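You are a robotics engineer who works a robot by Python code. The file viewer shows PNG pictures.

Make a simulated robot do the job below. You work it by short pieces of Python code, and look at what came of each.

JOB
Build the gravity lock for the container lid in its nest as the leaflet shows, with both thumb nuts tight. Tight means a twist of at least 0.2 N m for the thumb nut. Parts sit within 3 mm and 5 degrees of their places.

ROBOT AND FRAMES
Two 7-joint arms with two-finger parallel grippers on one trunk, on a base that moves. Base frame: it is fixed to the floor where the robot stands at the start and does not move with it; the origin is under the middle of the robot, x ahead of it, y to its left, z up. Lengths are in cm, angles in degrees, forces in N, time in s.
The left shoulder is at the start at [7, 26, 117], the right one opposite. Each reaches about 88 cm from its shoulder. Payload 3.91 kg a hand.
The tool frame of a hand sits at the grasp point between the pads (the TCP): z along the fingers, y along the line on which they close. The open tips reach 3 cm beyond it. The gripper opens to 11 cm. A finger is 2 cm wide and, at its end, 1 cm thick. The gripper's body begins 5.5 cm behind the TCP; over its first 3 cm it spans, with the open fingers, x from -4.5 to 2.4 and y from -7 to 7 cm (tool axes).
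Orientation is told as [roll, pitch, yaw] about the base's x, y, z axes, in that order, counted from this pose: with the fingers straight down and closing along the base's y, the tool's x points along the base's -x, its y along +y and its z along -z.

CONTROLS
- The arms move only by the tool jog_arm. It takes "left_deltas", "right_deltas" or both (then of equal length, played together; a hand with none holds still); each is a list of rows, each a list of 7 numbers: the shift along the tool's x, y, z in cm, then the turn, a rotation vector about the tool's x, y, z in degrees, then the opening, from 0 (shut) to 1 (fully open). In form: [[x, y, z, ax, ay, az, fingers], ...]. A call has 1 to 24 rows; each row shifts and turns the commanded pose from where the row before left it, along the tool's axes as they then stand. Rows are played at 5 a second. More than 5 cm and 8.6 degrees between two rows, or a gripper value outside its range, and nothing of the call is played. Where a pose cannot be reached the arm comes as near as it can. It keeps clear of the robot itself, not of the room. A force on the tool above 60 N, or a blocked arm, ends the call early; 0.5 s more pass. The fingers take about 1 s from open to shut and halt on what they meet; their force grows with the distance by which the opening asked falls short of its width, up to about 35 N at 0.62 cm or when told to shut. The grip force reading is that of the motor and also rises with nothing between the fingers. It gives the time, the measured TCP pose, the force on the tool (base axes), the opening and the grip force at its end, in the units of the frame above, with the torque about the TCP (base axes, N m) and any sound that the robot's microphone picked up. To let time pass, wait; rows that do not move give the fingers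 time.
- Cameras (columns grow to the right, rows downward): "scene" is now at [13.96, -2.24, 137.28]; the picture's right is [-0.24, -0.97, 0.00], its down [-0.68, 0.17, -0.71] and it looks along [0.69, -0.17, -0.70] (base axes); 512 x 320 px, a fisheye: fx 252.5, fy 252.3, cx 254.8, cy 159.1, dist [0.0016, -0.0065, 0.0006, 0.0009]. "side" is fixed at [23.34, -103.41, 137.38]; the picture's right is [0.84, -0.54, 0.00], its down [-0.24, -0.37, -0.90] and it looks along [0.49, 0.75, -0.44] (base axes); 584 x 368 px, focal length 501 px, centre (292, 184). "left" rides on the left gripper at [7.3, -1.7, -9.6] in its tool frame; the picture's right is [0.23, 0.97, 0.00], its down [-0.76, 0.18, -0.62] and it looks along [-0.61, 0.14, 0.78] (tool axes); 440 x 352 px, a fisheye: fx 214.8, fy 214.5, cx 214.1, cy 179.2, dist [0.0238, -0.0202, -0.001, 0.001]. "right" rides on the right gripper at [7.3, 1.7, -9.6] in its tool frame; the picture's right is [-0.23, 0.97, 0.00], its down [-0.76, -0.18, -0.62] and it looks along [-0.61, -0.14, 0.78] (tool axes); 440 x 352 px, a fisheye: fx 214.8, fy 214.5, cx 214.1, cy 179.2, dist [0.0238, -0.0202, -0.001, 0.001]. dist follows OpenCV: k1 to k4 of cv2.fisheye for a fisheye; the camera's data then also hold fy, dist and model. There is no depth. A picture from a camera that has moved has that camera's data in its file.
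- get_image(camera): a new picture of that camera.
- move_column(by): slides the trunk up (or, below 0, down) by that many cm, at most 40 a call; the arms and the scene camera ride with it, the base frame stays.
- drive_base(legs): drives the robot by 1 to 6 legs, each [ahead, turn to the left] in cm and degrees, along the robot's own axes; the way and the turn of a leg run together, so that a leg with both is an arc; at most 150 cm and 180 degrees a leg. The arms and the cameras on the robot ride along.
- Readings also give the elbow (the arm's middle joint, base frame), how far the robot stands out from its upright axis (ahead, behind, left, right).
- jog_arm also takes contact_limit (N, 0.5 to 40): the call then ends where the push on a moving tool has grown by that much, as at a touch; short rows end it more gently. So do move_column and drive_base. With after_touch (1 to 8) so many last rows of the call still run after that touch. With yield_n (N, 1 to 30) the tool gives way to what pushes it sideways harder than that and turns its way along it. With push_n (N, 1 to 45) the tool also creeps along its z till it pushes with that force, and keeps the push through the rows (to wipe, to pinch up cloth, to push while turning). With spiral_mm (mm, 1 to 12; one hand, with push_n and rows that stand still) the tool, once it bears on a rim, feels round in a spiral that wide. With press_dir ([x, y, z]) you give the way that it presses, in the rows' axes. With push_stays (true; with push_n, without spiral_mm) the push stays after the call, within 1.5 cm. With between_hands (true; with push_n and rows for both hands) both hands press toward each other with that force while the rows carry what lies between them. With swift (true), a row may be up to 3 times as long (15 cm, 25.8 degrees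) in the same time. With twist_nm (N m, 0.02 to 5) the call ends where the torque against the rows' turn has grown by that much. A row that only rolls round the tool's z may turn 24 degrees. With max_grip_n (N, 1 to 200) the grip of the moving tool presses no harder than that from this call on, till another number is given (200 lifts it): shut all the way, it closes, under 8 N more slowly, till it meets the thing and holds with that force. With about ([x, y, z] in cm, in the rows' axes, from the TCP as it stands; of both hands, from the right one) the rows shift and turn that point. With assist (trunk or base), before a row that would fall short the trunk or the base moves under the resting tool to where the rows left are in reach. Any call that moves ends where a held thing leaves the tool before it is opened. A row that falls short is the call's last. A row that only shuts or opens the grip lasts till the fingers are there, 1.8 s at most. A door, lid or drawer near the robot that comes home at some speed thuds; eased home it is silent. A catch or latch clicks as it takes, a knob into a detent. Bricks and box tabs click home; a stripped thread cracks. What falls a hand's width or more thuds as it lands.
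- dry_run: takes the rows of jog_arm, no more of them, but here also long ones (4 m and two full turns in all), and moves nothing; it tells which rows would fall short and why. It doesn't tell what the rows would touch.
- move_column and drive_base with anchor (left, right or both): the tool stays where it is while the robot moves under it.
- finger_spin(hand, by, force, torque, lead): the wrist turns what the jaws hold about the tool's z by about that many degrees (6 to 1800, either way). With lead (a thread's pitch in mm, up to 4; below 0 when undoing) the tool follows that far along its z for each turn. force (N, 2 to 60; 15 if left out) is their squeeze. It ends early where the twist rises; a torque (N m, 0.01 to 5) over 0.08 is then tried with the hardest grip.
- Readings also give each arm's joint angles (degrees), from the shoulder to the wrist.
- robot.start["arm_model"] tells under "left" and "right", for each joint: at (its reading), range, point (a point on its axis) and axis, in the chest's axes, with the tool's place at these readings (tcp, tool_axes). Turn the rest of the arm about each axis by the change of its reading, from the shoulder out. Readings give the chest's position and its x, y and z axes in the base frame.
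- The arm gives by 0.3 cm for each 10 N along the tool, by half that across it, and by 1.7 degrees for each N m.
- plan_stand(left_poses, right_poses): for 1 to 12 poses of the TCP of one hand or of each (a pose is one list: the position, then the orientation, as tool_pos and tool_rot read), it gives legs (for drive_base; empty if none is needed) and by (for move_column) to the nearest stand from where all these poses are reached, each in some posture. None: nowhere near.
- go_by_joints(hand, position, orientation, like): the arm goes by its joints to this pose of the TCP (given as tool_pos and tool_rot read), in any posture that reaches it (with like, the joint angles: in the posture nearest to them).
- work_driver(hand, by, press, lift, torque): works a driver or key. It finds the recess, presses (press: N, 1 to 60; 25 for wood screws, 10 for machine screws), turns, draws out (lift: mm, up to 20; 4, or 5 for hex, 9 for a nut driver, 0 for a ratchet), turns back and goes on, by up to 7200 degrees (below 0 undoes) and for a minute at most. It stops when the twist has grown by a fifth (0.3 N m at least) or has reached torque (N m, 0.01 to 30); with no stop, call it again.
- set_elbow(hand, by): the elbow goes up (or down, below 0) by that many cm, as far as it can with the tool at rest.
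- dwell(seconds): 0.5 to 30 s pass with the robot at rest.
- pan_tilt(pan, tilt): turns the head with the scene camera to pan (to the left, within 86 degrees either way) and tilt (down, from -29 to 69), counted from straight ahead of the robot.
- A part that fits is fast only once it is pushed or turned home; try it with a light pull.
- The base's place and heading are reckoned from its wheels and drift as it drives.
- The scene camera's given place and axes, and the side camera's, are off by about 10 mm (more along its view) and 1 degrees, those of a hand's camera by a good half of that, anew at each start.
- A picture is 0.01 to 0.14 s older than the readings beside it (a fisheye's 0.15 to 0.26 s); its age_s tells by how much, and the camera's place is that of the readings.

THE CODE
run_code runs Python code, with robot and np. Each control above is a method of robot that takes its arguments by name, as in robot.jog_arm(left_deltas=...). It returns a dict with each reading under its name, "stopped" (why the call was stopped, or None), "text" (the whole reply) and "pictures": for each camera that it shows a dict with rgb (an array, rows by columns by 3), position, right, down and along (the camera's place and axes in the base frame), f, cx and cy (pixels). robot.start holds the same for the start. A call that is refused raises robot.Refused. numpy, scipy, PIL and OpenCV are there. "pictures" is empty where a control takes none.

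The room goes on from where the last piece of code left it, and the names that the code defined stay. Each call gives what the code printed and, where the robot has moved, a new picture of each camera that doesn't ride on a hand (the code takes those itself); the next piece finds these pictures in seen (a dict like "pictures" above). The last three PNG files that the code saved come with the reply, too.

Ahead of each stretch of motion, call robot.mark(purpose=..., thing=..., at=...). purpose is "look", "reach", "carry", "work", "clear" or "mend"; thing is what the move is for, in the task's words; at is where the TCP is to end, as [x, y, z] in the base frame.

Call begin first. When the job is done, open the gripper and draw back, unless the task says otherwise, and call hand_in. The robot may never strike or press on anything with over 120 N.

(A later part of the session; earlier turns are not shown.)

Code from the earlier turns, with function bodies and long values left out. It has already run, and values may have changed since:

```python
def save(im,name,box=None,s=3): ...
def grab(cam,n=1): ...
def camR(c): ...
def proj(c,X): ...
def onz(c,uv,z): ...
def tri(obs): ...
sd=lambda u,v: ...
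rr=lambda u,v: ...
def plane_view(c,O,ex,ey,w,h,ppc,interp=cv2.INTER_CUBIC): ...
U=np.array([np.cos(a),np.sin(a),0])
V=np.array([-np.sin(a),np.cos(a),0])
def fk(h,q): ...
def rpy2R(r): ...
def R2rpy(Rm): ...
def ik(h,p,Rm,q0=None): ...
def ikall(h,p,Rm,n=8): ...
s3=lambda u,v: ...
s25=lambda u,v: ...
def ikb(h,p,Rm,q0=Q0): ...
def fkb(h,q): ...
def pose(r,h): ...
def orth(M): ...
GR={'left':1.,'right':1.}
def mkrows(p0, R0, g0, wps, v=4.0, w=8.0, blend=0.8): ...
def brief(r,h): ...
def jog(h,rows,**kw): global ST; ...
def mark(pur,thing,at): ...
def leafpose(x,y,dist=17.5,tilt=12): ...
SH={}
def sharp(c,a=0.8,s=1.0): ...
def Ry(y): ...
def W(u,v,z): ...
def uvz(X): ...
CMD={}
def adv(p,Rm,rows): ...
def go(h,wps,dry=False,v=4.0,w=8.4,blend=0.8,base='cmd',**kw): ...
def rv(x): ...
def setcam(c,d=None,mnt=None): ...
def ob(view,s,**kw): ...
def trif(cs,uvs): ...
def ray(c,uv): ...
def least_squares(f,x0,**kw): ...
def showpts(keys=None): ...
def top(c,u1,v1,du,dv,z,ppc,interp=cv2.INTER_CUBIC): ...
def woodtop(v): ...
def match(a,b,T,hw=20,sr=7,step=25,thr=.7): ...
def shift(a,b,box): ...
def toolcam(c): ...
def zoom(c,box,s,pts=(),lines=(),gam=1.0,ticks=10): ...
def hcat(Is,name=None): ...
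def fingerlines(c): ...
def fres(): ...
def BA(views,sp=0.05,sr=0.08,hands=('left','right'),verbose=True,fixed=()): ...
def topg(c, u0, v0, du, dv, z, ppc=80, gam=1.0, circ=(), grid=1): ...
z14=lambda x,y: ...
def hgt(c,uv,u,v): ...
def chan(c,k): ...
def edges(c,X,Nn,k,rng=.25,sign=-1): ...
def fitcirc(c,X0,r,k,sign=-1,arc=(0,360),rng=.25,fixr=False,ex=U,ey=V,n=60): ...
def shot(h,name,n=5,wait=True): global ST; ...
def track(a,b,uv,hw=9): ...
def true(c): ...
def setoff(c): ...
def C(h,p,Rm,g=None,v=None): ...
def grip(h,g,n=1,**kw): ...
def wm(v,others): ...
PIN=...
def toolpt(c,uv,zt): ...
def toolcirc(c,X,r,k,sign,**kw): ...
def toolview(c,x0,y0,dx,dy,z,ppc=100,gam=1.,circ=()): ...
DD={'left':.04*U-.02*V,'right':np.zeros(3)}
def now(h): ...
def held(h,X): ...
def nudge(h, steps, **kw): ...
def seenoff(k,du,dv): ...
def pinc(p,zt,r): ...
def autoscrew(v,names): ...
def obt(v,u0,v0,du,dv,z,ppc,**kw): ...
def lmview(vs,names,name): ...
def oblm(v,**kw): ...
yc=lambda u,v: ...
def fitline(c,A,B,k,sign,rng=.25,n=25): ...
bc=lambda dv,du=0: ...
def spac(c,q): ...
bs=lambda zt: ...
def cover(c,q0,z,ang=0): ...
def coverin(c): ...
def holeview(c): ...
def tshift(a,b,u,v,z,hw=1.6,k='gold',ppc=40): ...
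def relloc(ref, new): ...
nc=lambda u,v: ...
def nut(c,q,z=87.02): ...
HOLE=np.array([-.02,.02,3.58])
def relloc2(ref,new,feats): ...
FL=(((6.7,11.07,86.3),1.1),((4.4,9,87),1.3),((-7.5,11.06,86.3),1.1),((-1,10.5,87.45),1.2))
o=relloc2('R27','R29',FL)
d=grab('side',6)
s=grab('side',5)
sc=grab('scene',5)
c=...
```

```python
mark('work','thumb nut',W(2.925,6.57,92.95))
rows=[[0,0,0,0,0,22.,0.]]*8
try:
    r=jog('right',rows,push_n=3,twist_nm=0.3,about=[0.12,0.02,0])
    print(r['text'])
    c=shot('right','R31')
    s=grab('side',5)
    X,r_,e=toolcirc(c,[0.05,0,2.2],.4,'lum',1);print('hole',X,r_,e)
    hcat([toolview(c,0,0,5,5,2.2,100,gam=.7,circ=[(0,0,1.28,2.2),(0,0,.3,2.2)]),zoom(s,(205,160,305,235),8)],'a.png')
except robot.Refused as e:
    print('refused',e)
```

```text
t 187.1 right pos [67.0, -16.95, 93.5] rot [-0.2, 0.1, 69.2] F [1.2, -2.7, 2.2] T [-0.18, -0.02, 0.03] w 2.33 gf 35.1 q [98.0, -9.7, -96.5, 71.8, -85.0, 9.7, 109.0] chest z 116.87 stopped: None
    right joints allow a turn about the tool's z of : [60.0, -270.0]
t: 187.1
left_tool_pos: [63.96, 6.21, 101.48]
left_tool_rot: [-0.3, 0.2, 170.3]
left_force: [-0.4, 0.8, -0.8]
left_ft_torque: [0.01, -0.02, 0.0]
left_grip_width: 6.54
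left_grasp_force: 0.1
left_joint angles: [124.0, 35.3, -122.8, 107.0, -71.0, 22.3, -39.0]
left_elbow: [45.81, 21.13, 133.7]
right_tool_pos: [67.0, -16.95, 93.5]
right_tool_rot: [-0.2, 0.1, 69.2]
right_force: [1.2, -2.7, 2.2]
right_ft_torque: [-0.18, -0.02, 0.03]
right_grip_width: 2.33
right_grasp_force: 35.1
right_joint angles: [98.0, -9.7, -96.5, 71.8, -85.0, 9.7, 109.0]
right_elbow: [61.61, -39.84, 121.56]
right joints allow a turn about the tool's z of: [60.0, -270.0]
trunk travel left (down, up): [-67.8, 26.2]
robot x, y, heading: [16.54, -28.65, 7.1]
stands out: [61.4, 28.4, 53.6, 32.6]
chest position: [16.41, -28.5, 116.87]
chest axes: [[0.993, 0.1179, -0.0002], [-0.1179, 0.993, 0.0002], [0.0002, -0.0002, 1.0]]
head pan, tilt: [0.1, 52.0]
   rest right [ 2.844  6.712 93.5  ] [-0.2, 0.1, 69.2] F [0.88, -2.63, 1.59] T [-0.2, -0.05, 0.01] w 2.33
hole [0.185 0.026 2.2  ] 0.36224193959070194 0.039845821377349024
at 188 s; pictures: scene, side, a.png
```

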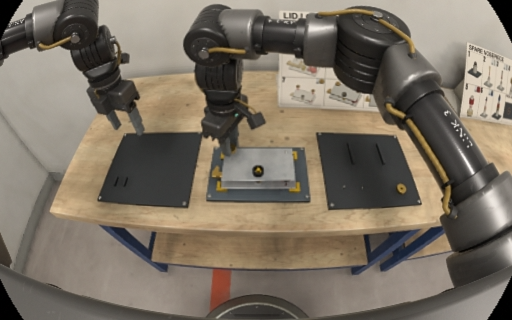

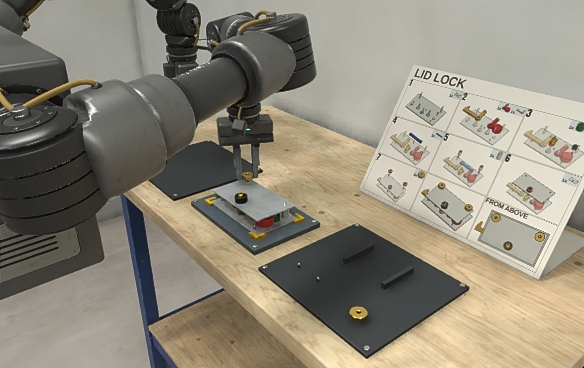

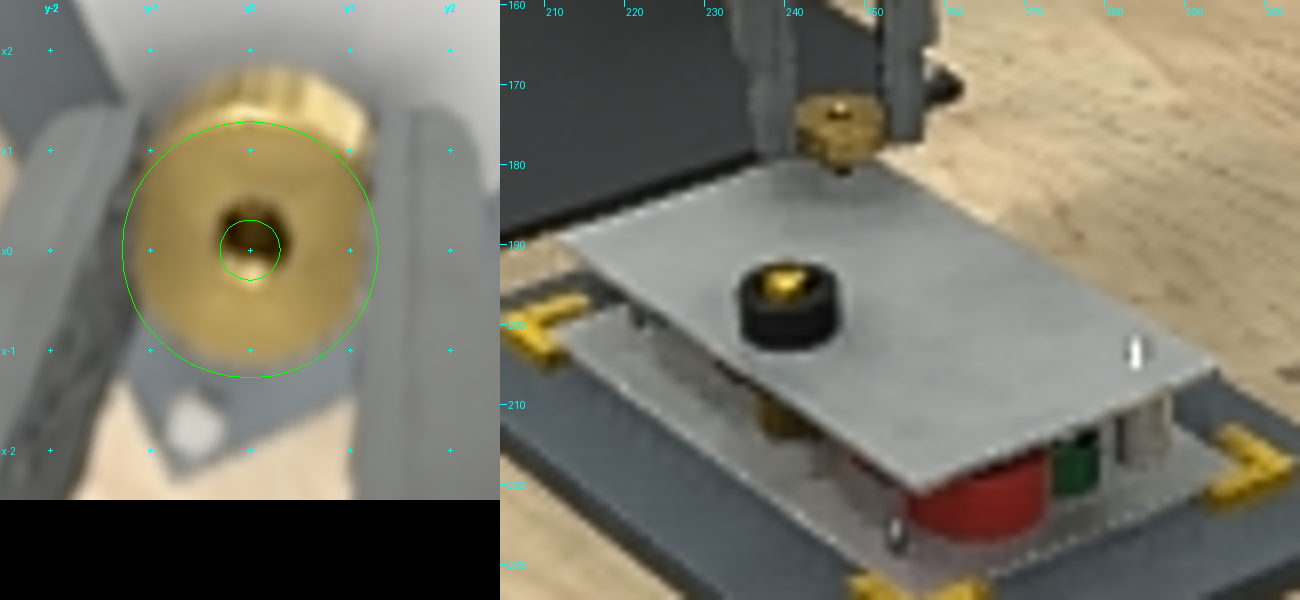

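```python
CMD.pop('right',None)
r=nudge('right',[(0,0,0.1),(0,0,0.1),(0,0,0),(0,0,0),(0,0,0)])
print(r.get('right_mean force'))
c=shot('right','R32',wait=False)
X,r_,e=toolcirc(c,[0.1,0,2.2],.4,'lum',1);print('hole',X,r_,e)
s=grab('side',5)
hcat([toolview(c,0,0,5,5,2.2,100,gam=.7,circ=[(0,0,1.28,2.2),(0,0,.3,2.2)]),zoom(s,(205,160,305,235),8)],'a.png')
```

```text
t 188.7 right pos [67.01, -16.95, 93.5] rot [-0.2, 0.0, 69.2] F [-0.1, -3.3, -2.1] T [-0.11, -0.03, 0.02] w 2.33 gf 34.7 q [99.5, -9.8, -99.1, 72.7, -82.6, 12.0, 110.1] chest z 116.78 stopped: None
    left_mean force : [-0.33, 0.0, -0.23]
    right_mean force : [-0.06, -3.3, -1.99]
    right joints allow a turn about the tool's z of : [60.0, -260.0]
   tcp [ 2.965  6.761 93.5  ] meas-cmd [ 0.01  0.   -0.2 ]
[-0.06, -3.3, -1.99]
hole [0.186 0.026 2.2  ] 0.36286796240192093 0.04145750126521113
at 189 s; pictures: scene, side, a.png
```

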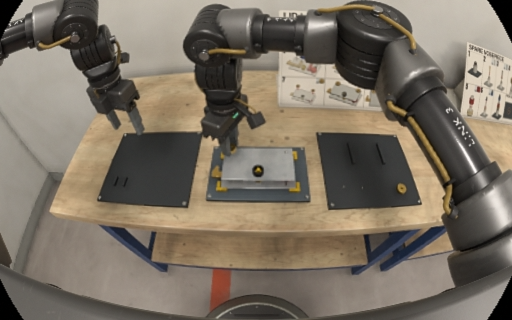

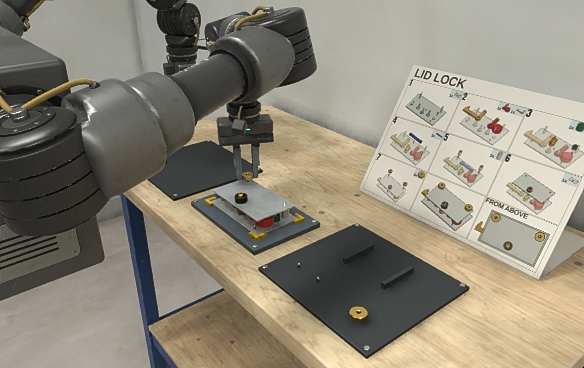

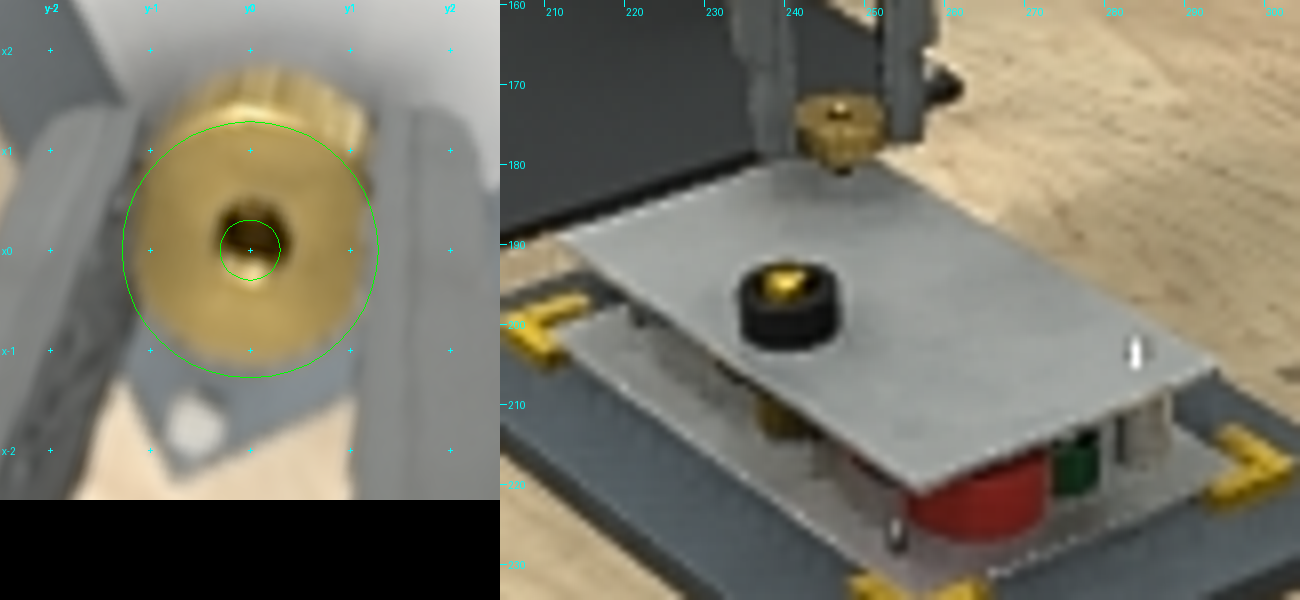

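```python
p,Rm=CMD['right']
d=Rm.T@(W(2.87,6.57,93.45)-p)
g=0.31
rows=[[0,0,0,0,0,0,g],[*map(float,d),0,0,-8.,g]]+[[0,0,0,0,0,-24.,g]]*7
r=jog('right',rows);CMD['right']=adv(p,Rm,rows)
c=shot('right','R33')
X,r_,e=toolcirc(c,[0.0,0,2.2],.4,'lum',1);print('hole',X,r_,e)
s=grab('side',5)
hcat([toolview(c,0,0,5,5,2.2,100,gam=.7,circ=[(0,0,1.28,2.2),(0,0,.3,2.2)]),zoom(s,(205,160,305,235),8)],'a.png')
```

```text
t 191.6 right pos [66.95, -17.01, 93.26] rot [-0.1, 0.2, -114.7] F [0.9, 0.0, -0.4] T [-0.06, 0.01, 0.01] w 3.42 gf 0.1 q [112.9, -13.4, -123.0, 80.2, -54.9, 28.1, -52.8] chest z 116.95 stopped: None
    right joints allow a turn about the tool's z of : [230.0, -100.0]
   rest right [ 2.799  6.656 93.28 ] [0.0, 0.1, -114.7] F [-0.03, -0.16, -0.09] T [0.03, -0.04, -0.03] w 3.42
hole [-0.2    0.029  2.2  ] 0.41053182553267253 0.03462215413811191
at 192 s; pictures: scene, side, a.png
```

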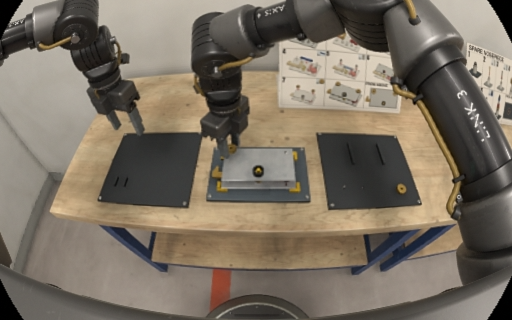

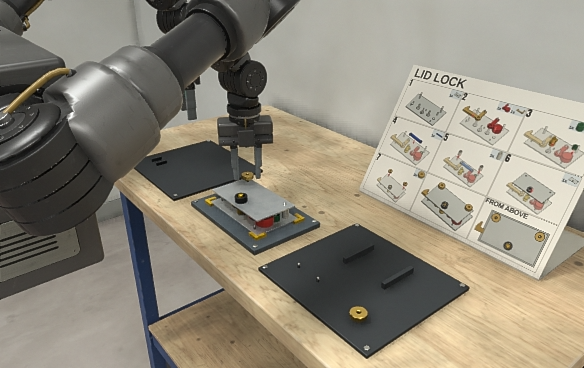

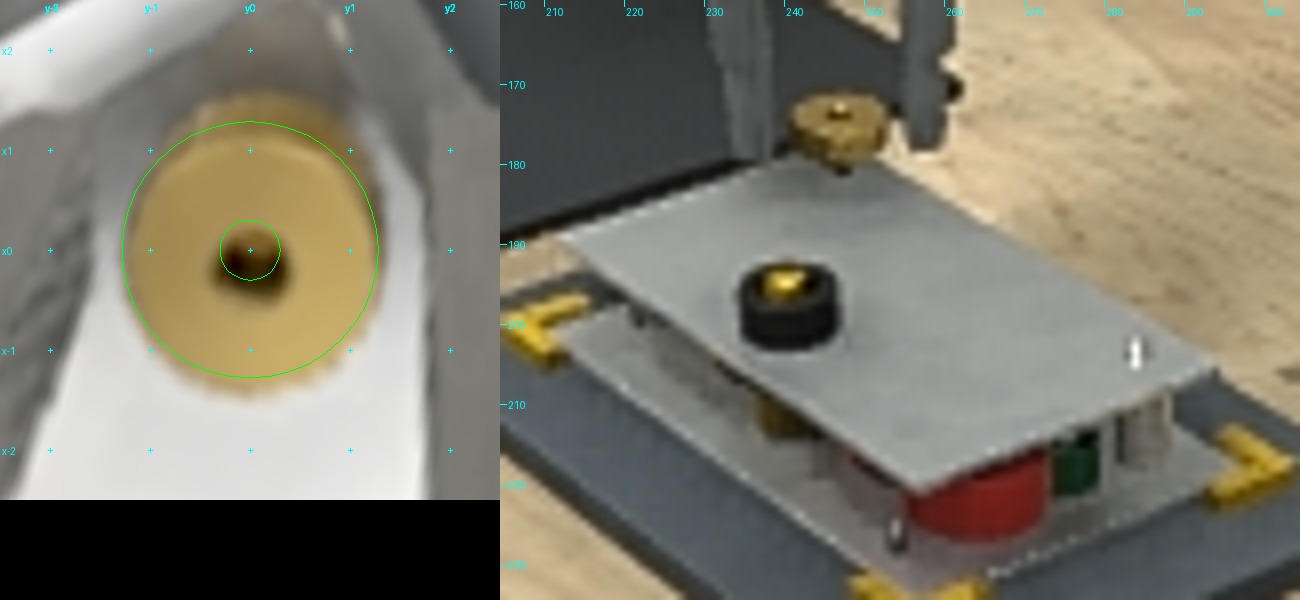

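```python
r=robot.finger_spin(hand='right',by=1800,force=15,torque=0.33,lead=0.7)
ST=r;CMD.pop('right',None);GR['right']=r['right_grip_width']/11
print(r['text'])
c=shot('right','R34',wait=False)
print(uvz(ST['right_tool_pos']))
s=grab('side',5)
hcat([toolview(c,0,0,5,5,2.0,100,gam=.7,circ=[(0,0,1.28,2.0),(0,0,.3,2.0)]),zoom(s,(205,160,305,235),8)],'a.png')
```

```text
t: 255.1
left_tool_pos: [63.96, 6.24, 101.47]
left_tool_rot: [-0.3, 0.2, 170.3]
left_force: [-1.3, 1.2, 0.8]
left_mean force: [-0.21, 0.02, -0.19]
left_ft_torque: [0.04, 0.03, 0.0]
left_grip_width: 6.54
left_grasp_force: 0.0
left_joint angles: [124.0, 35.3, -122.8, 107.0, -70.9, 22.2, -39.0]
left_elbow: [45.67, 20.94, 133.53]
right_tool_pos: [67.08, -17.07, 92.9]
right_tool_rot: [-0.7, 0.4, 34.6]
right_force: [0.6, -0.4, 0.4]
right_mean force: [-0.11, -0.31, -0.56]
right_ft_torque: [-0.03, -0.02, 0.0]
right_grip_width: 3.7
right_grasp_force: 0.0
right_joint angles: [97.8, -10.2, -97.6, 71.2, -84.8, 10.0, 143.6]
right_elbow: [61.3, -39.56, 121.22]
trunk travel left (down, up): [-67.9, 26.1]
robot x, y, heading: [16.54, -28.65, 7.1]
stands out: [61.4, 28.4, 53.7, 32.6]
chest position: [16.46, -28.5, 116.95]
chest axes: [[0.993, 0.1178, -0.0002], [-0.1178, 0.993, -0.0002], [0.0002, 0.0002, 1.0]]
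head pan, tilt: [0.1, 52.0]
fingers rolled: 1650.0
strokes: 10
[ 2.913  6.585 92.9  ]
at 255 s; pictures: scene, side, a.png
```

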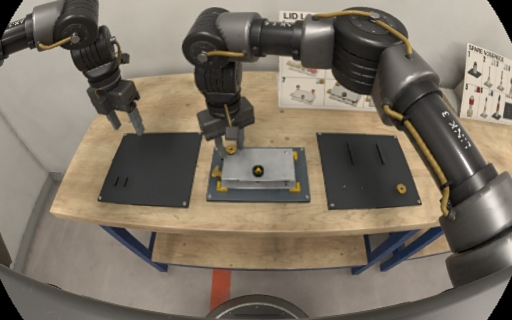

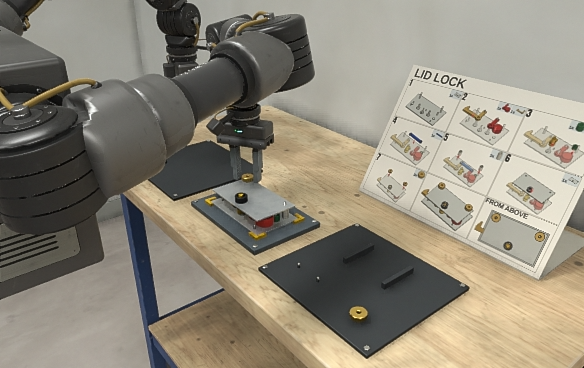

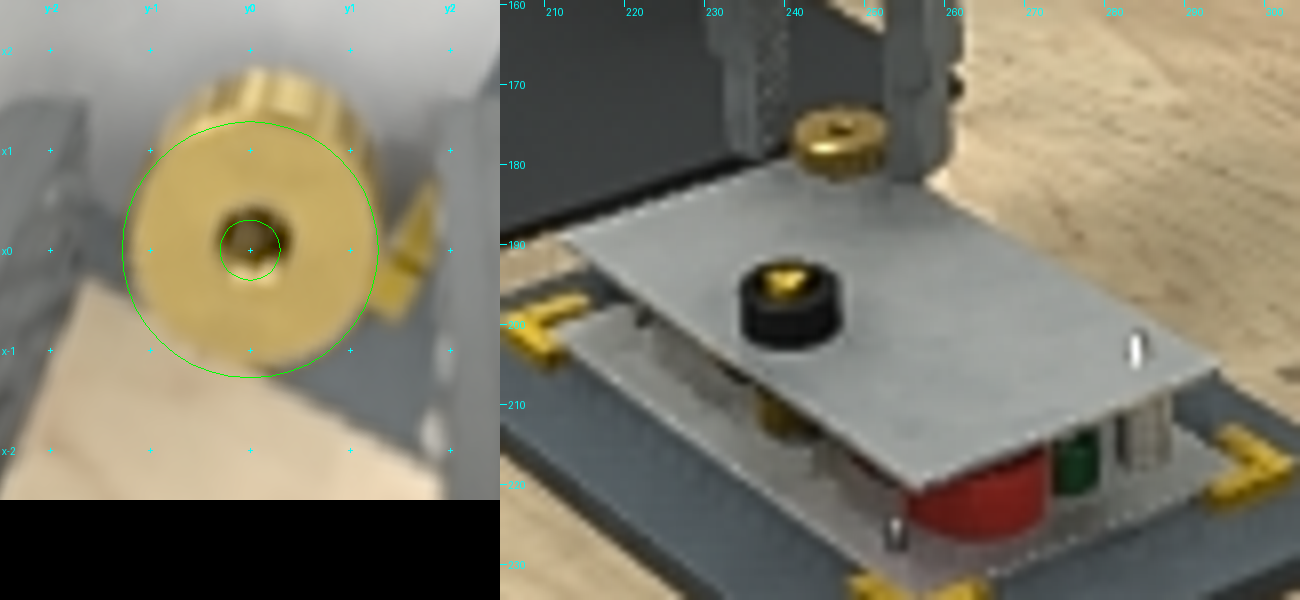

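```python
print({k:v for k,v in ST.items() if k not in ('text','pictures') and not k.startswith('left')})
c=SH['R34']
save(c,'a.png',(0,0,440,352),2)
s=grab('side',8)
hcat([zoom(s,(230,165,265,190),20),zoom(s,(340,300,375,325),20)],'b.png')
```

```text
{'stopped': None, 't': 255.1, 'right_tool_pos': [67.08, -17.07, 92.9], 'right_tool_rot': [-0.7, 0.4, 34.6], 'right_force': [0.6, -0.4, 0.4], 'right_mean force': [-0.11, -0.31, -0.56], 'right_ft_torque': [-0.03, -0.02, 0.0], 'right_grip_width': 3.7, 'right_grasp_force': 0.0, 'right_joint angles': [97.8, -10.2, -97.6, 71.2, -84.8, 10.0, 143.6], 'right_elbow': [61.3, -39.56, 121.22], 'trunk travel left (down, up)': [-67.9, 26.1], 'robot x, y, heading': [16.54, -28.65, 7.1], 'stands out': [61.4, 28.4, 53.7, 32.6], 'chest position': [16.46, -28.5, 116.95], 'chest axes': [[0.993, 0.1178, -0.0002], [-0.1178, 0.993, -0.0002], [0.0002, 0.0002, 1.0]], 'head pan, tilt': [0.1, 52.0], 'fingers rolled': 1650.0, 'strokes': 10}
at 255 s; pictures: a.png, b.png
```

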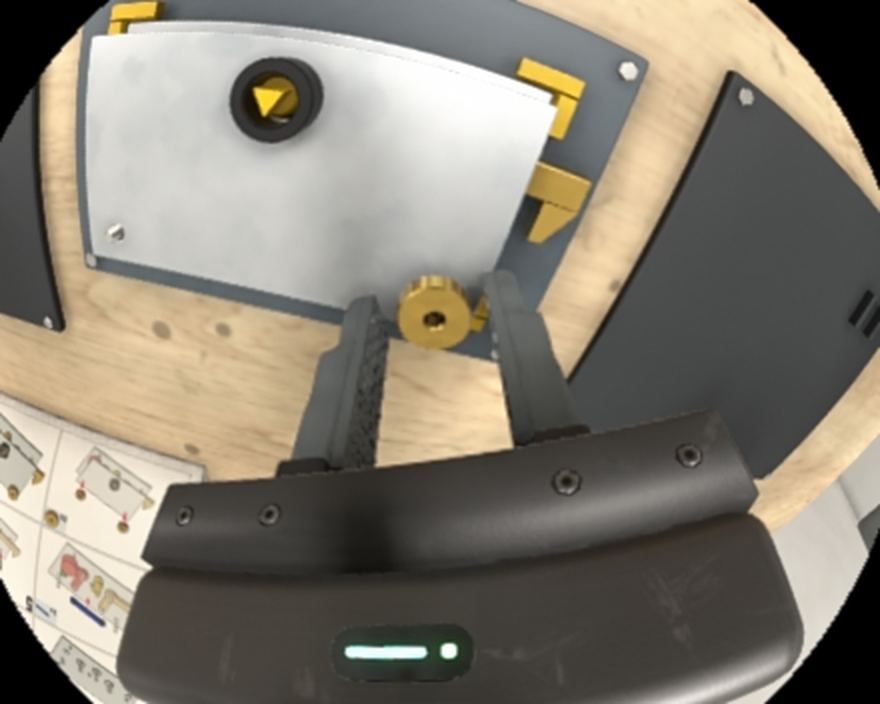

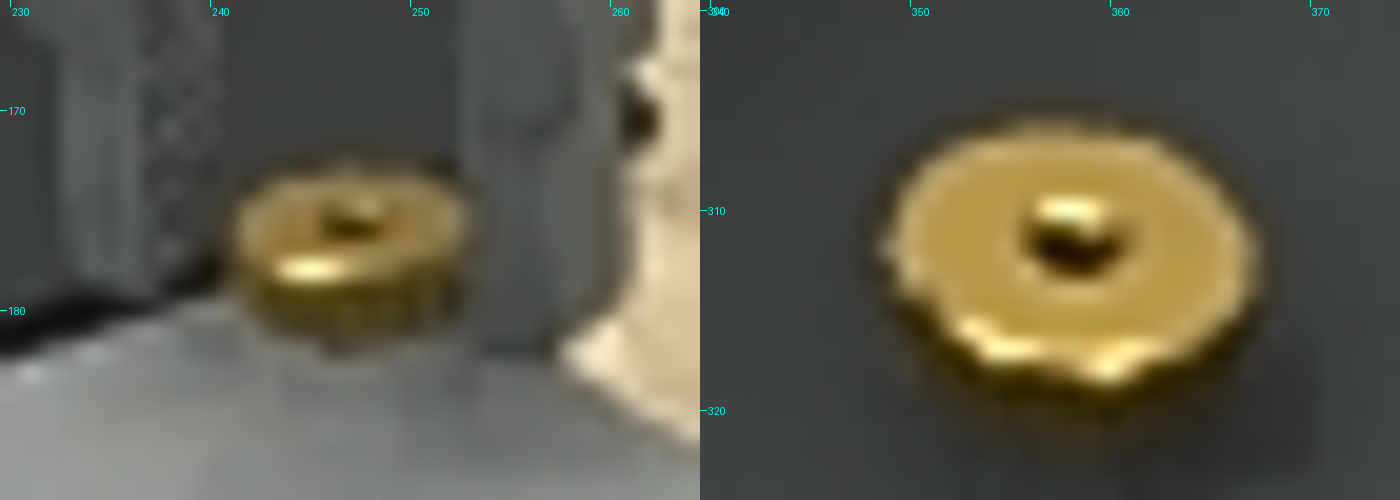

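```python
r=robot.finger_spin(hand='right',by=1080,force=15,torque=0.33,lead=0.7)
ST=r;CMD.pop('right',None);GR['right']=r['right_grip_width']/11
print({k:v for k,v in ST.items() if k not in ('text','pictures') and not k.startswith('left')})
c=shot('right','R35',wait=False)
print(uvz(ST['right_tool_pos']))
s=grab('side',5)
hcat([toolview(c,0,0,5,5,2.0,100,gam=.7,circ=[(0,0,1.28,2.0),(0,0,.3,2.0)]),zoom(s,(205,160,305,235),8)],'a.png')
```

```text
{'stopped': 'the twist at the wrist rose to the torque asked for', 't': 281.9, 'right_tool_pos': [67.35, -17.12, 92.97], 'right_tool_rot': [0.1, 0.0, -137.8], 'right_force': [0.2, 0.2, 1.1], 'right_mean force': [-0.24, 0.03, 0.4], 'right_ft_torque': [0.0, 0.01, -0.03], 'right_grip_width': 3.93, 'right_grasp_force': 0.0, 'right_joint angles': [109.9, -12.4, -118.5, 78.7, -61.2, 25.1, -32.8], 'right_elbow': [59.4, -39.03, 127.84], 'trunk travel left (down, up)': [-67.9, 26.1], 'robot x, y, heading': [16.54, -28.65, 7.1], 'stands out': [61.4, 28.4, 53.7, 32.8], 'chest position': [16.46, -28.5, 116.95], 'chest axes': [[0.993, 0.1178, -0.0003], [-0.1178, 0.993, -0.0002], [0.0002, 0.0002, 1.0]], 'head pan, tilt': [0.1, 52.0], 'fingers rolled': 228.0, 'strokes': 5}
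[ 3.177  6.51  92.97 ]
at 282 s; pictures: scene, side, a.png
```

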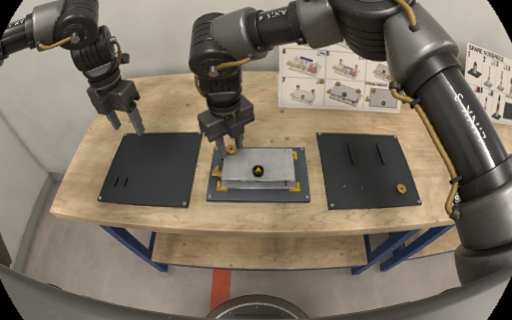

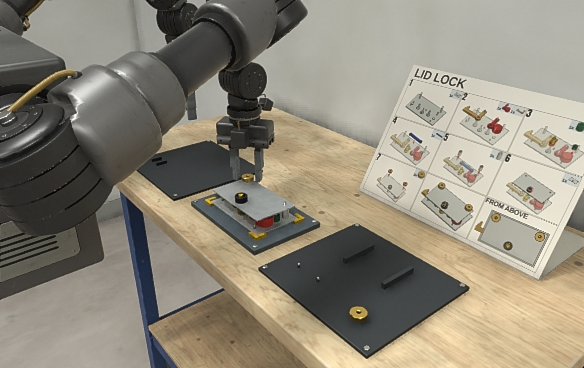

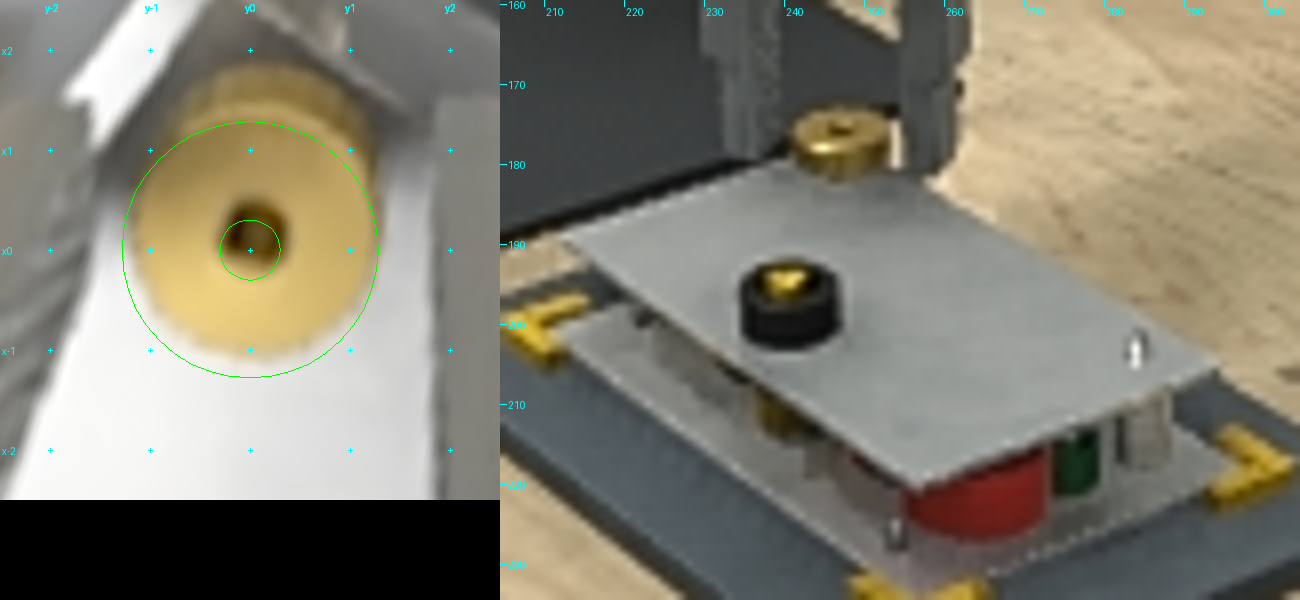

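```python
for n in ['R24','R25','R26','R27','R28','R29']:
    if n in SH: print(n,uvz(SH[n]['tp']),np.degrees(np.arctan2(-SH[n]['tR'][:,0]@V,-SH[n]['tR'][:,0]@U))%360,SH[n]['w'])
print(DD['right'],HOLE,GR['right'])
p0=uvz(ST['right_tool_pos'])
wps=[(W(p0[0],p0[1],96.3),Ry(217),.37,2.5),(W(-5.0,-31,96.0),Ry(232),.37),(W(-5.98,-36.04,93.5),Ry(235),.37),(W(-5.98,-36.04,91.2),Ry(235),.37,1.5)]
go('right',wps,dry=True);
```

```text
R24 [ -4.288 -21.984  91.12 ] 111.50000000000001 4.09
R25 [ -4.341 -21.909  89.2  ] 112.0 3.62
R26 [ -4.299 -21.993  89.21 ] 111.5 2.48
R27 [ 2.996  6.728 96.29 ] 239.89999999999998 2.48
R28 [ 2.843  6.592 94.01 ] 239.89999999999998 2.48
R29 [ 2.825  6.503 93.55 ] 239.7 2.33
[0.105 0.06  0.   ] [-0.02  0.02  3.58] 0.3572727272727273
15 every row is in reach
at 282 s; pictures: scene, side
```

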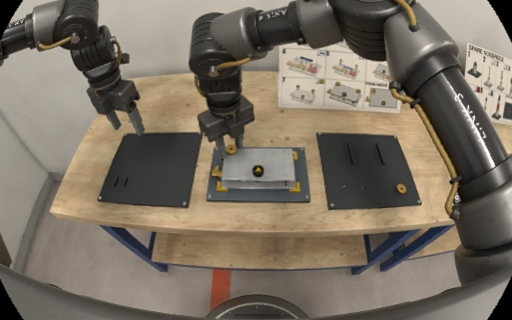

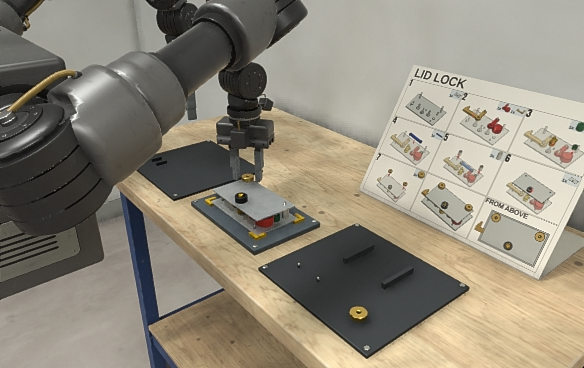

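```python
mark('clear','thumb nut',W(p0[0],p0[1],95.0))
go('right',[(W(p0[0],p0[1],95.0),Ry(217),.37,2.0)])
mark('reach','second thumb nut',W(-5.98,-36.04,89.2))
wps=[(W(2.6,3.5,96.5),Ry(219),.37,3),(W(-5.0,-31,96.0),Ry(237),.37),(W(-5.98,-36.04,93.5),Ry(240),.37),(W(-5.98,-36.04,91.2),Ry(240),.37,1.5)]
go('right',wps)
c=shot('right','R36')
q2=nut(c,(-5.98,-36.04))
s=grab('side',5)
hcat([topg(c,-5.98,-36.04,6,6,87.02,90,circ=[(q2[0],q2[1],1.28)]),zoom(s,(205,160,305,235),8)],'a.png')
```

```text
t 282.9 right pos [67.13, -17.07, 95.03] rot [0.2, 0.1, -137.2] F [-0.8, -0.1, -0.3] T [0.0, -0.03, 0.0] w 3.93 gf 0.0 q [112.0, -12.1, -117.6, 78.8, -62.1, 26.9, -33.7] chest z 116.95 stopped: None
    right joints allow a turn about the tool's z of : [210.0, -130.0]
   uvz [ 2.962  6.58  95.03 ] meas-cmd [-0.22  0.05  0.03] [-0.08  -0.209  0.4  ]
t 286.3 right pos [62.08, -60.52, 91.16] rot [0.2, 0.2, -114.3] F [-0.5, 0.0, 0.1] T [0.04, -0.03, 0.02] w 3.93 gf 0.0 q [116.7, 54.6, -127.3, 125.8, -68.9, 3.5, -82.1] chest z 116.97 stopped: None
    right joints allow a turn about the tool's z of : [250.0, -90.0]
   uvz [ -6.154 -36.202  91.16 ] meas-cmd [-0.158 -0.177 -0.04 ] [ 0.099 -0.265  0.3  ]
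   rest right [ -6.153 -36.192  91.16 ] [0.2, 0.2, -114.3] F [-0.13, 0.13, 0.34] T [-0.02, 0.02, -0.01] w 3.93
hole [ -6.052 -36.148  87.02 ] 0.412 0.026 [0.073 0.052 4.14 ]
rim [ -6.031 -36.132  87.02 ] 1.266 0.013 [0.098 0.062 4.141]
at 287 s; pictures: scene, side, a.png
```

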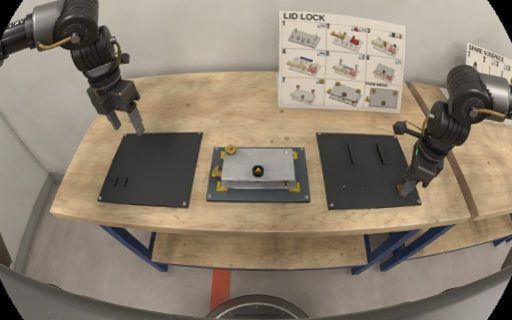

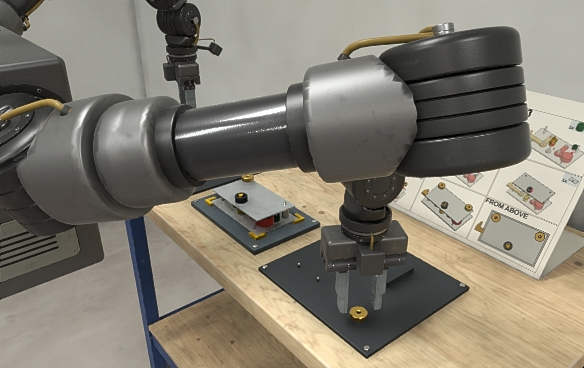

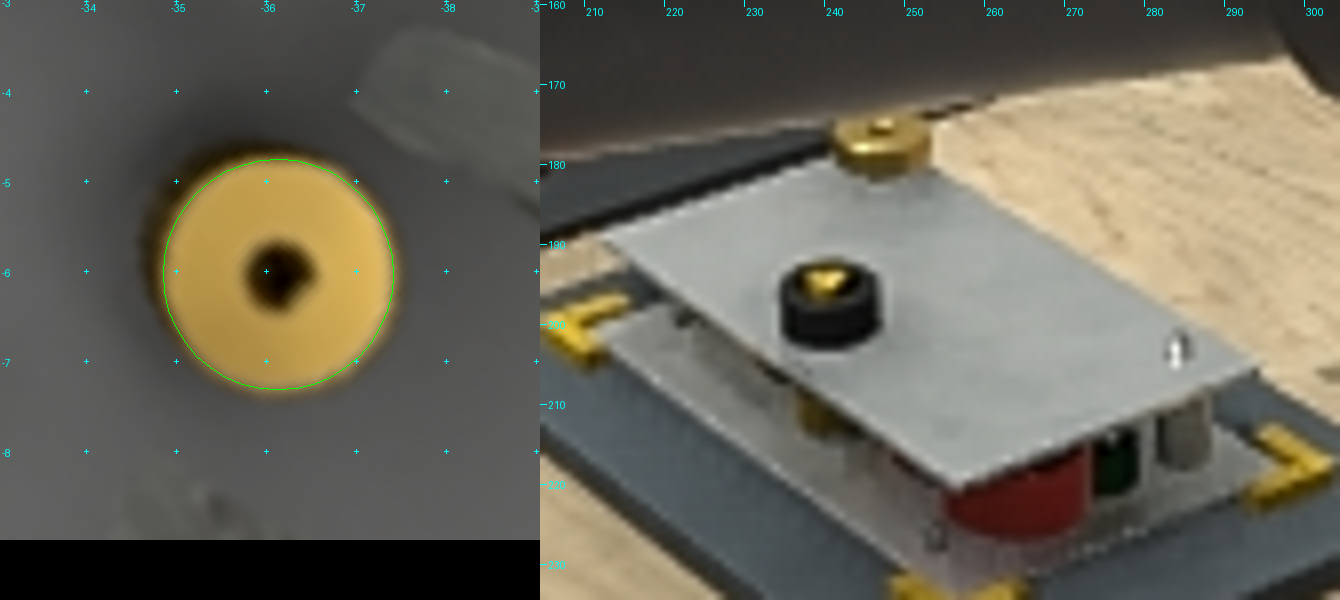

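```python
nudge('right',[(0.05,0.025,-0.6),(0.05,0.025,-0.9),(0,0,-0.46)])
c=shot('right','R37')
q2=nut(c,(-6.03,-36.13))
hcat([toolview(c,0,0,5,5,2.2,100,gam=.7,circ=[(0,0,1.28,2.2),(0,0,.3,2.2)])],'a.png')
```

```text
t 287.7 right pos [62.23, -60.43, 89.32] rot [0.1, 0.3, -114.3] F [0.4, 0.9, 0.2] T [0.01, 0.0, 0.05] w 3.93 gf 0.2 q [113.6, 54.4, -127.7, 124.7, -67.4, 0.9, -82.8] chest z 116.97 stopped: None
    right joints allow a turn about the tool's z of : [250.0, -90.0]
   tcp [ -5.886 -36.077  89.32 ] meas-cmd [-0.103 -0.146  0.08 ]
   rest right [ -5.995 -36.116  89.33 ] [0.2, 0.3, -114.3] F [-0.38, 0.19, 0.07] T [-0.03, -0.01, 0.01] w 3.93
hole [ -6.006 -36.163  87.02 ] 0.419 0.008 [-0.058  0.006  2.31 ]
rim [ -5.988 -36.149  87.02 ] 1.258 0.023 [-0.037  0.015  2.31 ]
at 288 s; pictures: scene, side, a.png
```

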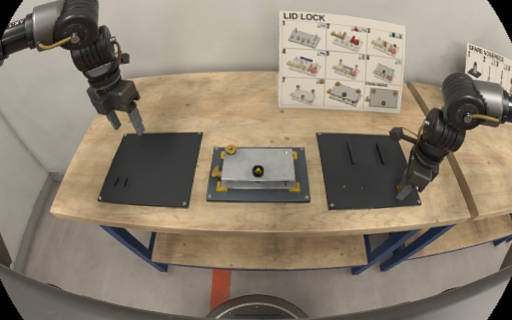

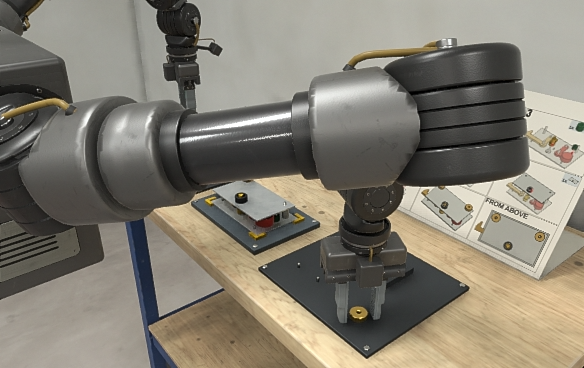

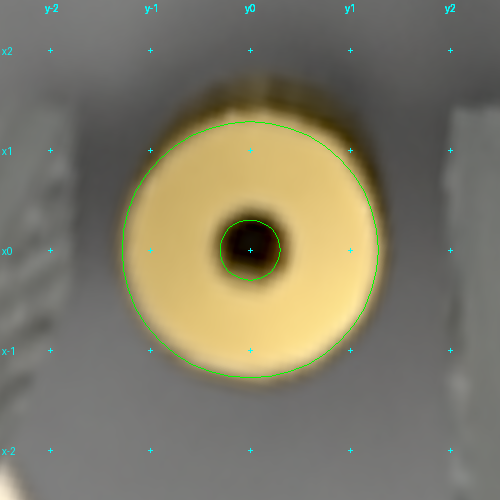

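```python
grip('right',0)
c=shot('right','R38')
q2=nut(c,(-6.0,-36.15))
hcat([toolview(c,0,0,5,5,2.3,100,gam=.7,circ=[(0,0,1.28,2.3),(0,0,.3,2.3)])],'a.png')
print(CMD['right'][0]-pose(ST,'right')[0])
```

```text
t 289.0 right pos [62.25, -60.42, 89.31] rot [0.2, 0.2, -114.3] F [0.0, 0.1, 0.5] T [0.02, 0.0, 0.0] w 2.43 gf 35.0 q [113.6, 54.4, -127.7, 124.7, -67.4, 0.9, -82.8] chest z 116.97 stopped: None
    left_mean force : [-0.13, -0.12, -0.28]
    right_mean force : [-0.27, -0.18, 0.23]
    right joints allow a turn about the tool's z of : [250.0, -90.0]
   rest right [ -5.976 -36.118  89.31 ] [0.2, 0.2, -114.3] F [-0.26, -0.07, 0.27] T [0.0, -0.03, -0.01] w 2.43
hole [ -5.989 -36.153  87.02 ] 0.425 0.008 [-0.045 -0.002  2.29 ]
rim [ -5.973 -36.136  87.02 ] 1.253 0.033 [-0.022  0.003  2.29 ]
[ 0.083  0.136 -0.07 ]
at 290 s; pictures: scene, side, a.png
```

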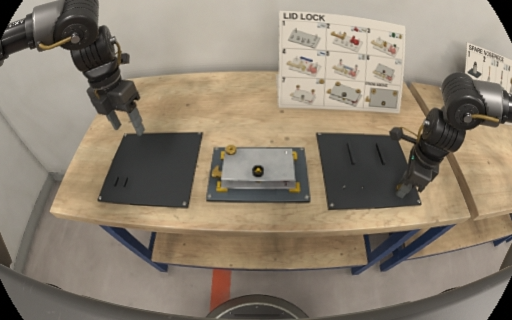

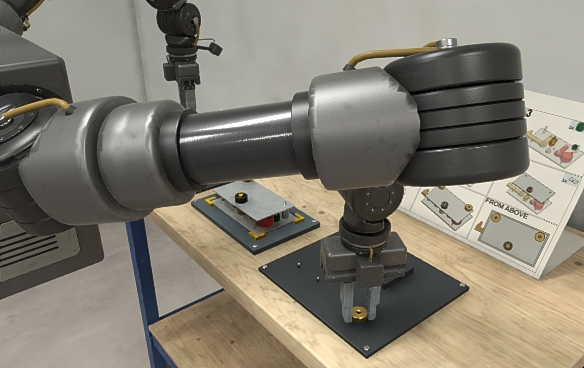

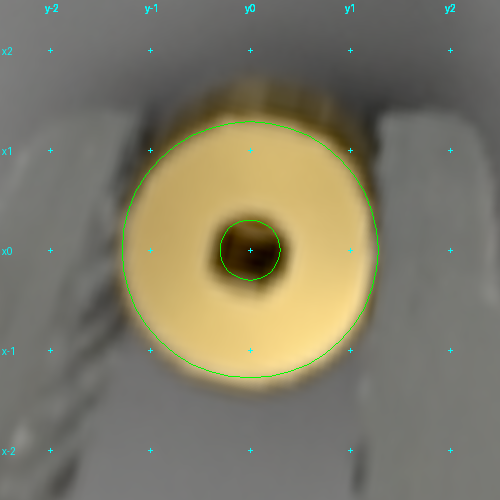

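```python
HOLE=np.array([-0.03,0.0,3.68]);CMD.pop('right',None)
mark('carry','second thumb nut',W(2.955,-6.67,93.65))
p0=uvz(ST['right_tool_pos'])
wps=[(W(p0[0],p0[1],92.5),Ry(240),0,2.0),(W(-4.5,-31,96.5),Ry(240),0,3.5),(W(2.3,-8.6,97.2),Ry(240),0,3.5),(W(2.9,-6.7,96.3),Ry(240),0,1.5)]
go('right',wps)
c=shot('right','R39')
Is=autoscrew('R39',['nBL','nBR'])
save(c,'b.png',(0,0,440,352),2)
hcat([toolview(c,0.5,0,6,5,2.3,90,gam=.7,circ=[(0,0,1.28,2.3),(0,0,.3,2.3)]),topg(c,2.955,-6.67,3,3,89.35,180,circ=[(2.955,-6.67,.25,89.35),(2.955,-6.67,.2,89.95)])]+Is,'a.png')
```

```text
t 292.7 right pos [68.22, -30.29, 96.28] rot [0.0, -0.4, -114.8] F [-0.6, -0.2, -0.2] T [0.0, 0.02, -0.03] w 2.43 gf 34.5 q [112.2, 8.5, -113.3, 98.0, -67.8, 19.3, -59.7] chest z 116.96 stopped: None
    right joints allow a turn about the tool's z of : [230.0, -120.0]
   uvz [ 2.803 -6.683 96.28 ] meas-cmd [-0.098  0.007 -0.02 ] [-0.363  0.167 -0.2  ]
   rest right [ 2.803 -6.693 96.28 ] [0.0, -0.5, -114.8] F [0.02, 0.25, -0.25] T [0.0, 0.0, -0.03] w 2.43
R39 nBL [-0.049  0.04 ] 0.38 0.064
R39 nBR [-0.029 -0.149] 0.34 0.021
at 293 s; pictures: scene, side, b.png, a.png
```

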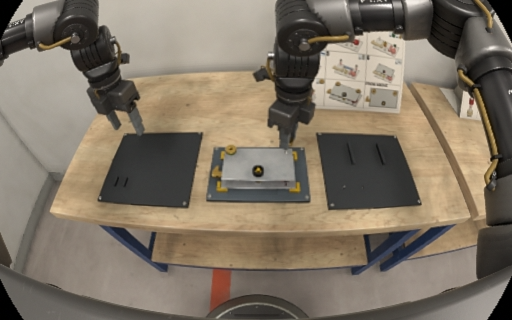

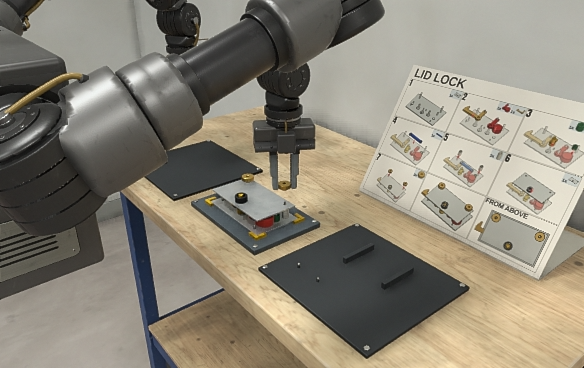

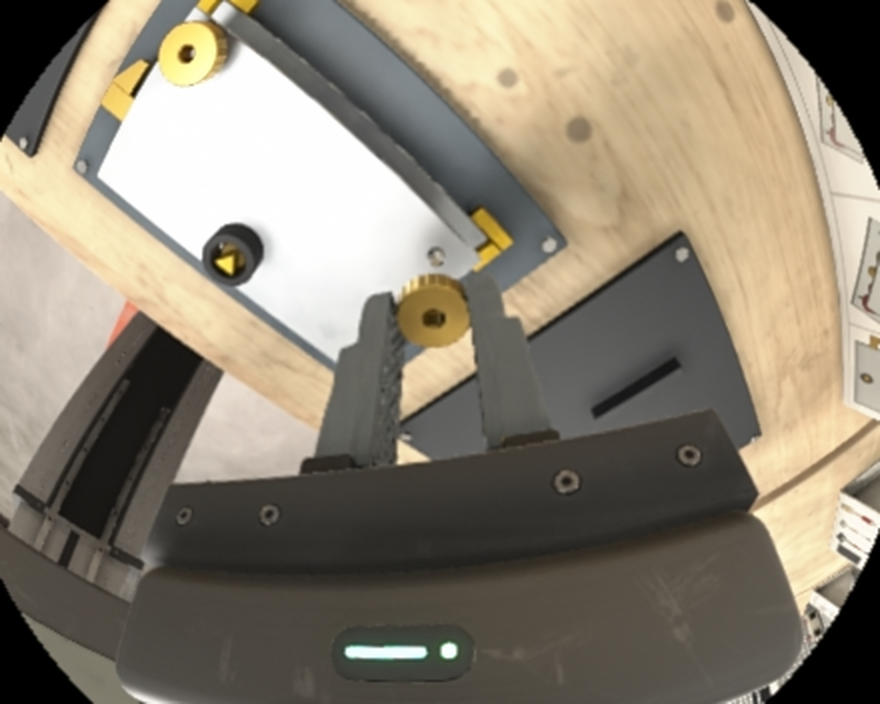

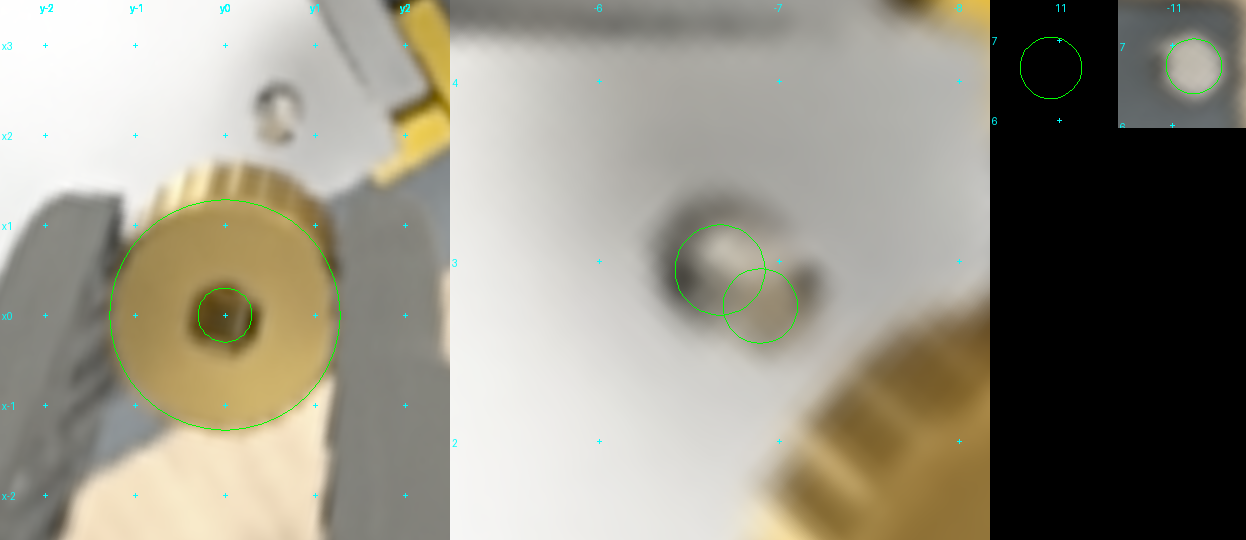

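```python
import copy
c27=SH['R27'];print(c27['d'],uvz(c27['tp']))
c=SH['R39']
hcat([topg(c27,2.925,6.57,2,2,89.95,280,circ=[(2.925,6.57,.25,89.95),(2.925,6.57,.35,89.35)],grid=.5),topg(c,2.955,-6.72,2,2,89.95,280,circ=[(2.955,-6.72,.25,89.95),(2.955,-6.72,.35,89.35)],grid=.5)],'a.png')
print('nut bottom now (reading frame)',uvz(c['tp']+c['tR']@HOLE))
for n in ['R29','R31','R33','R34','R35']:
    cc=SH[n];print(n,cc['d'][:3],uvz(cc['tp']))
cc=SH['R33'];nut(cc,(2.9,6.6),91.25)
cc=SH['R34'];nut(cc,(2.9,6.6),90.8)
cc=SH['R35'];nut(cc,(3.1,6.6),90.75)
nut(c,(2.9,6.6),90.75)
```

```text
[-0.041  0.006  0.     0.     0.     0.   ] [ 2.996  6.728 96.29 ]
nut bottom now (reading frame) [ 2.771 -6.747 92.6  ]
R29 [0.105 0.06  0.   ] [ 2.825  6.503 93.55 ]
R31 [0. 0. 0.] [ 2.844  6.712 93.5  ]
R33 [0. 0. 0.] [ 2.799  6.656 93.28 ]
R34 [0. 0. 0.] [ 2.913  6.585 92.9  ]
R35 [0. 0. 0.] [ 3.177  6.51  92.97 ]
hole [ 2.804  6.559 91.25 ] 0.405 0.034 [-0.085  0.053  2.03 ]
rim [ 2.874  6.678 91.25 ] 1.181 0.028 [0.053 0.054 2.03 ]
hole [ 2.863  6.522 90.8  ] 0.35 0.043 [ 0.06  -0.006  2.101]
rim [ 2.877  6.576 90.8  ] 1.229 0.059 [0.021 0.035 2.1  ]
hole [ 3.17   6.485 90.75 ] 0.394 0.014 [-0.02   0.012  2.22 ]
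rim [ 3.304  6.558 90.75 ] 1.207 0.029 [0.131 0.034 2.22 ]
hole [ 2.969  6.423 90.75 ] 0.393 0.008 [11.468 -6.454  5.43 ]
rim [ 2.993  6.419 90.75 ] 1.233 0.025 [11.476 -6.431  5.43 ]
at 293 s; pictures: a.png
```

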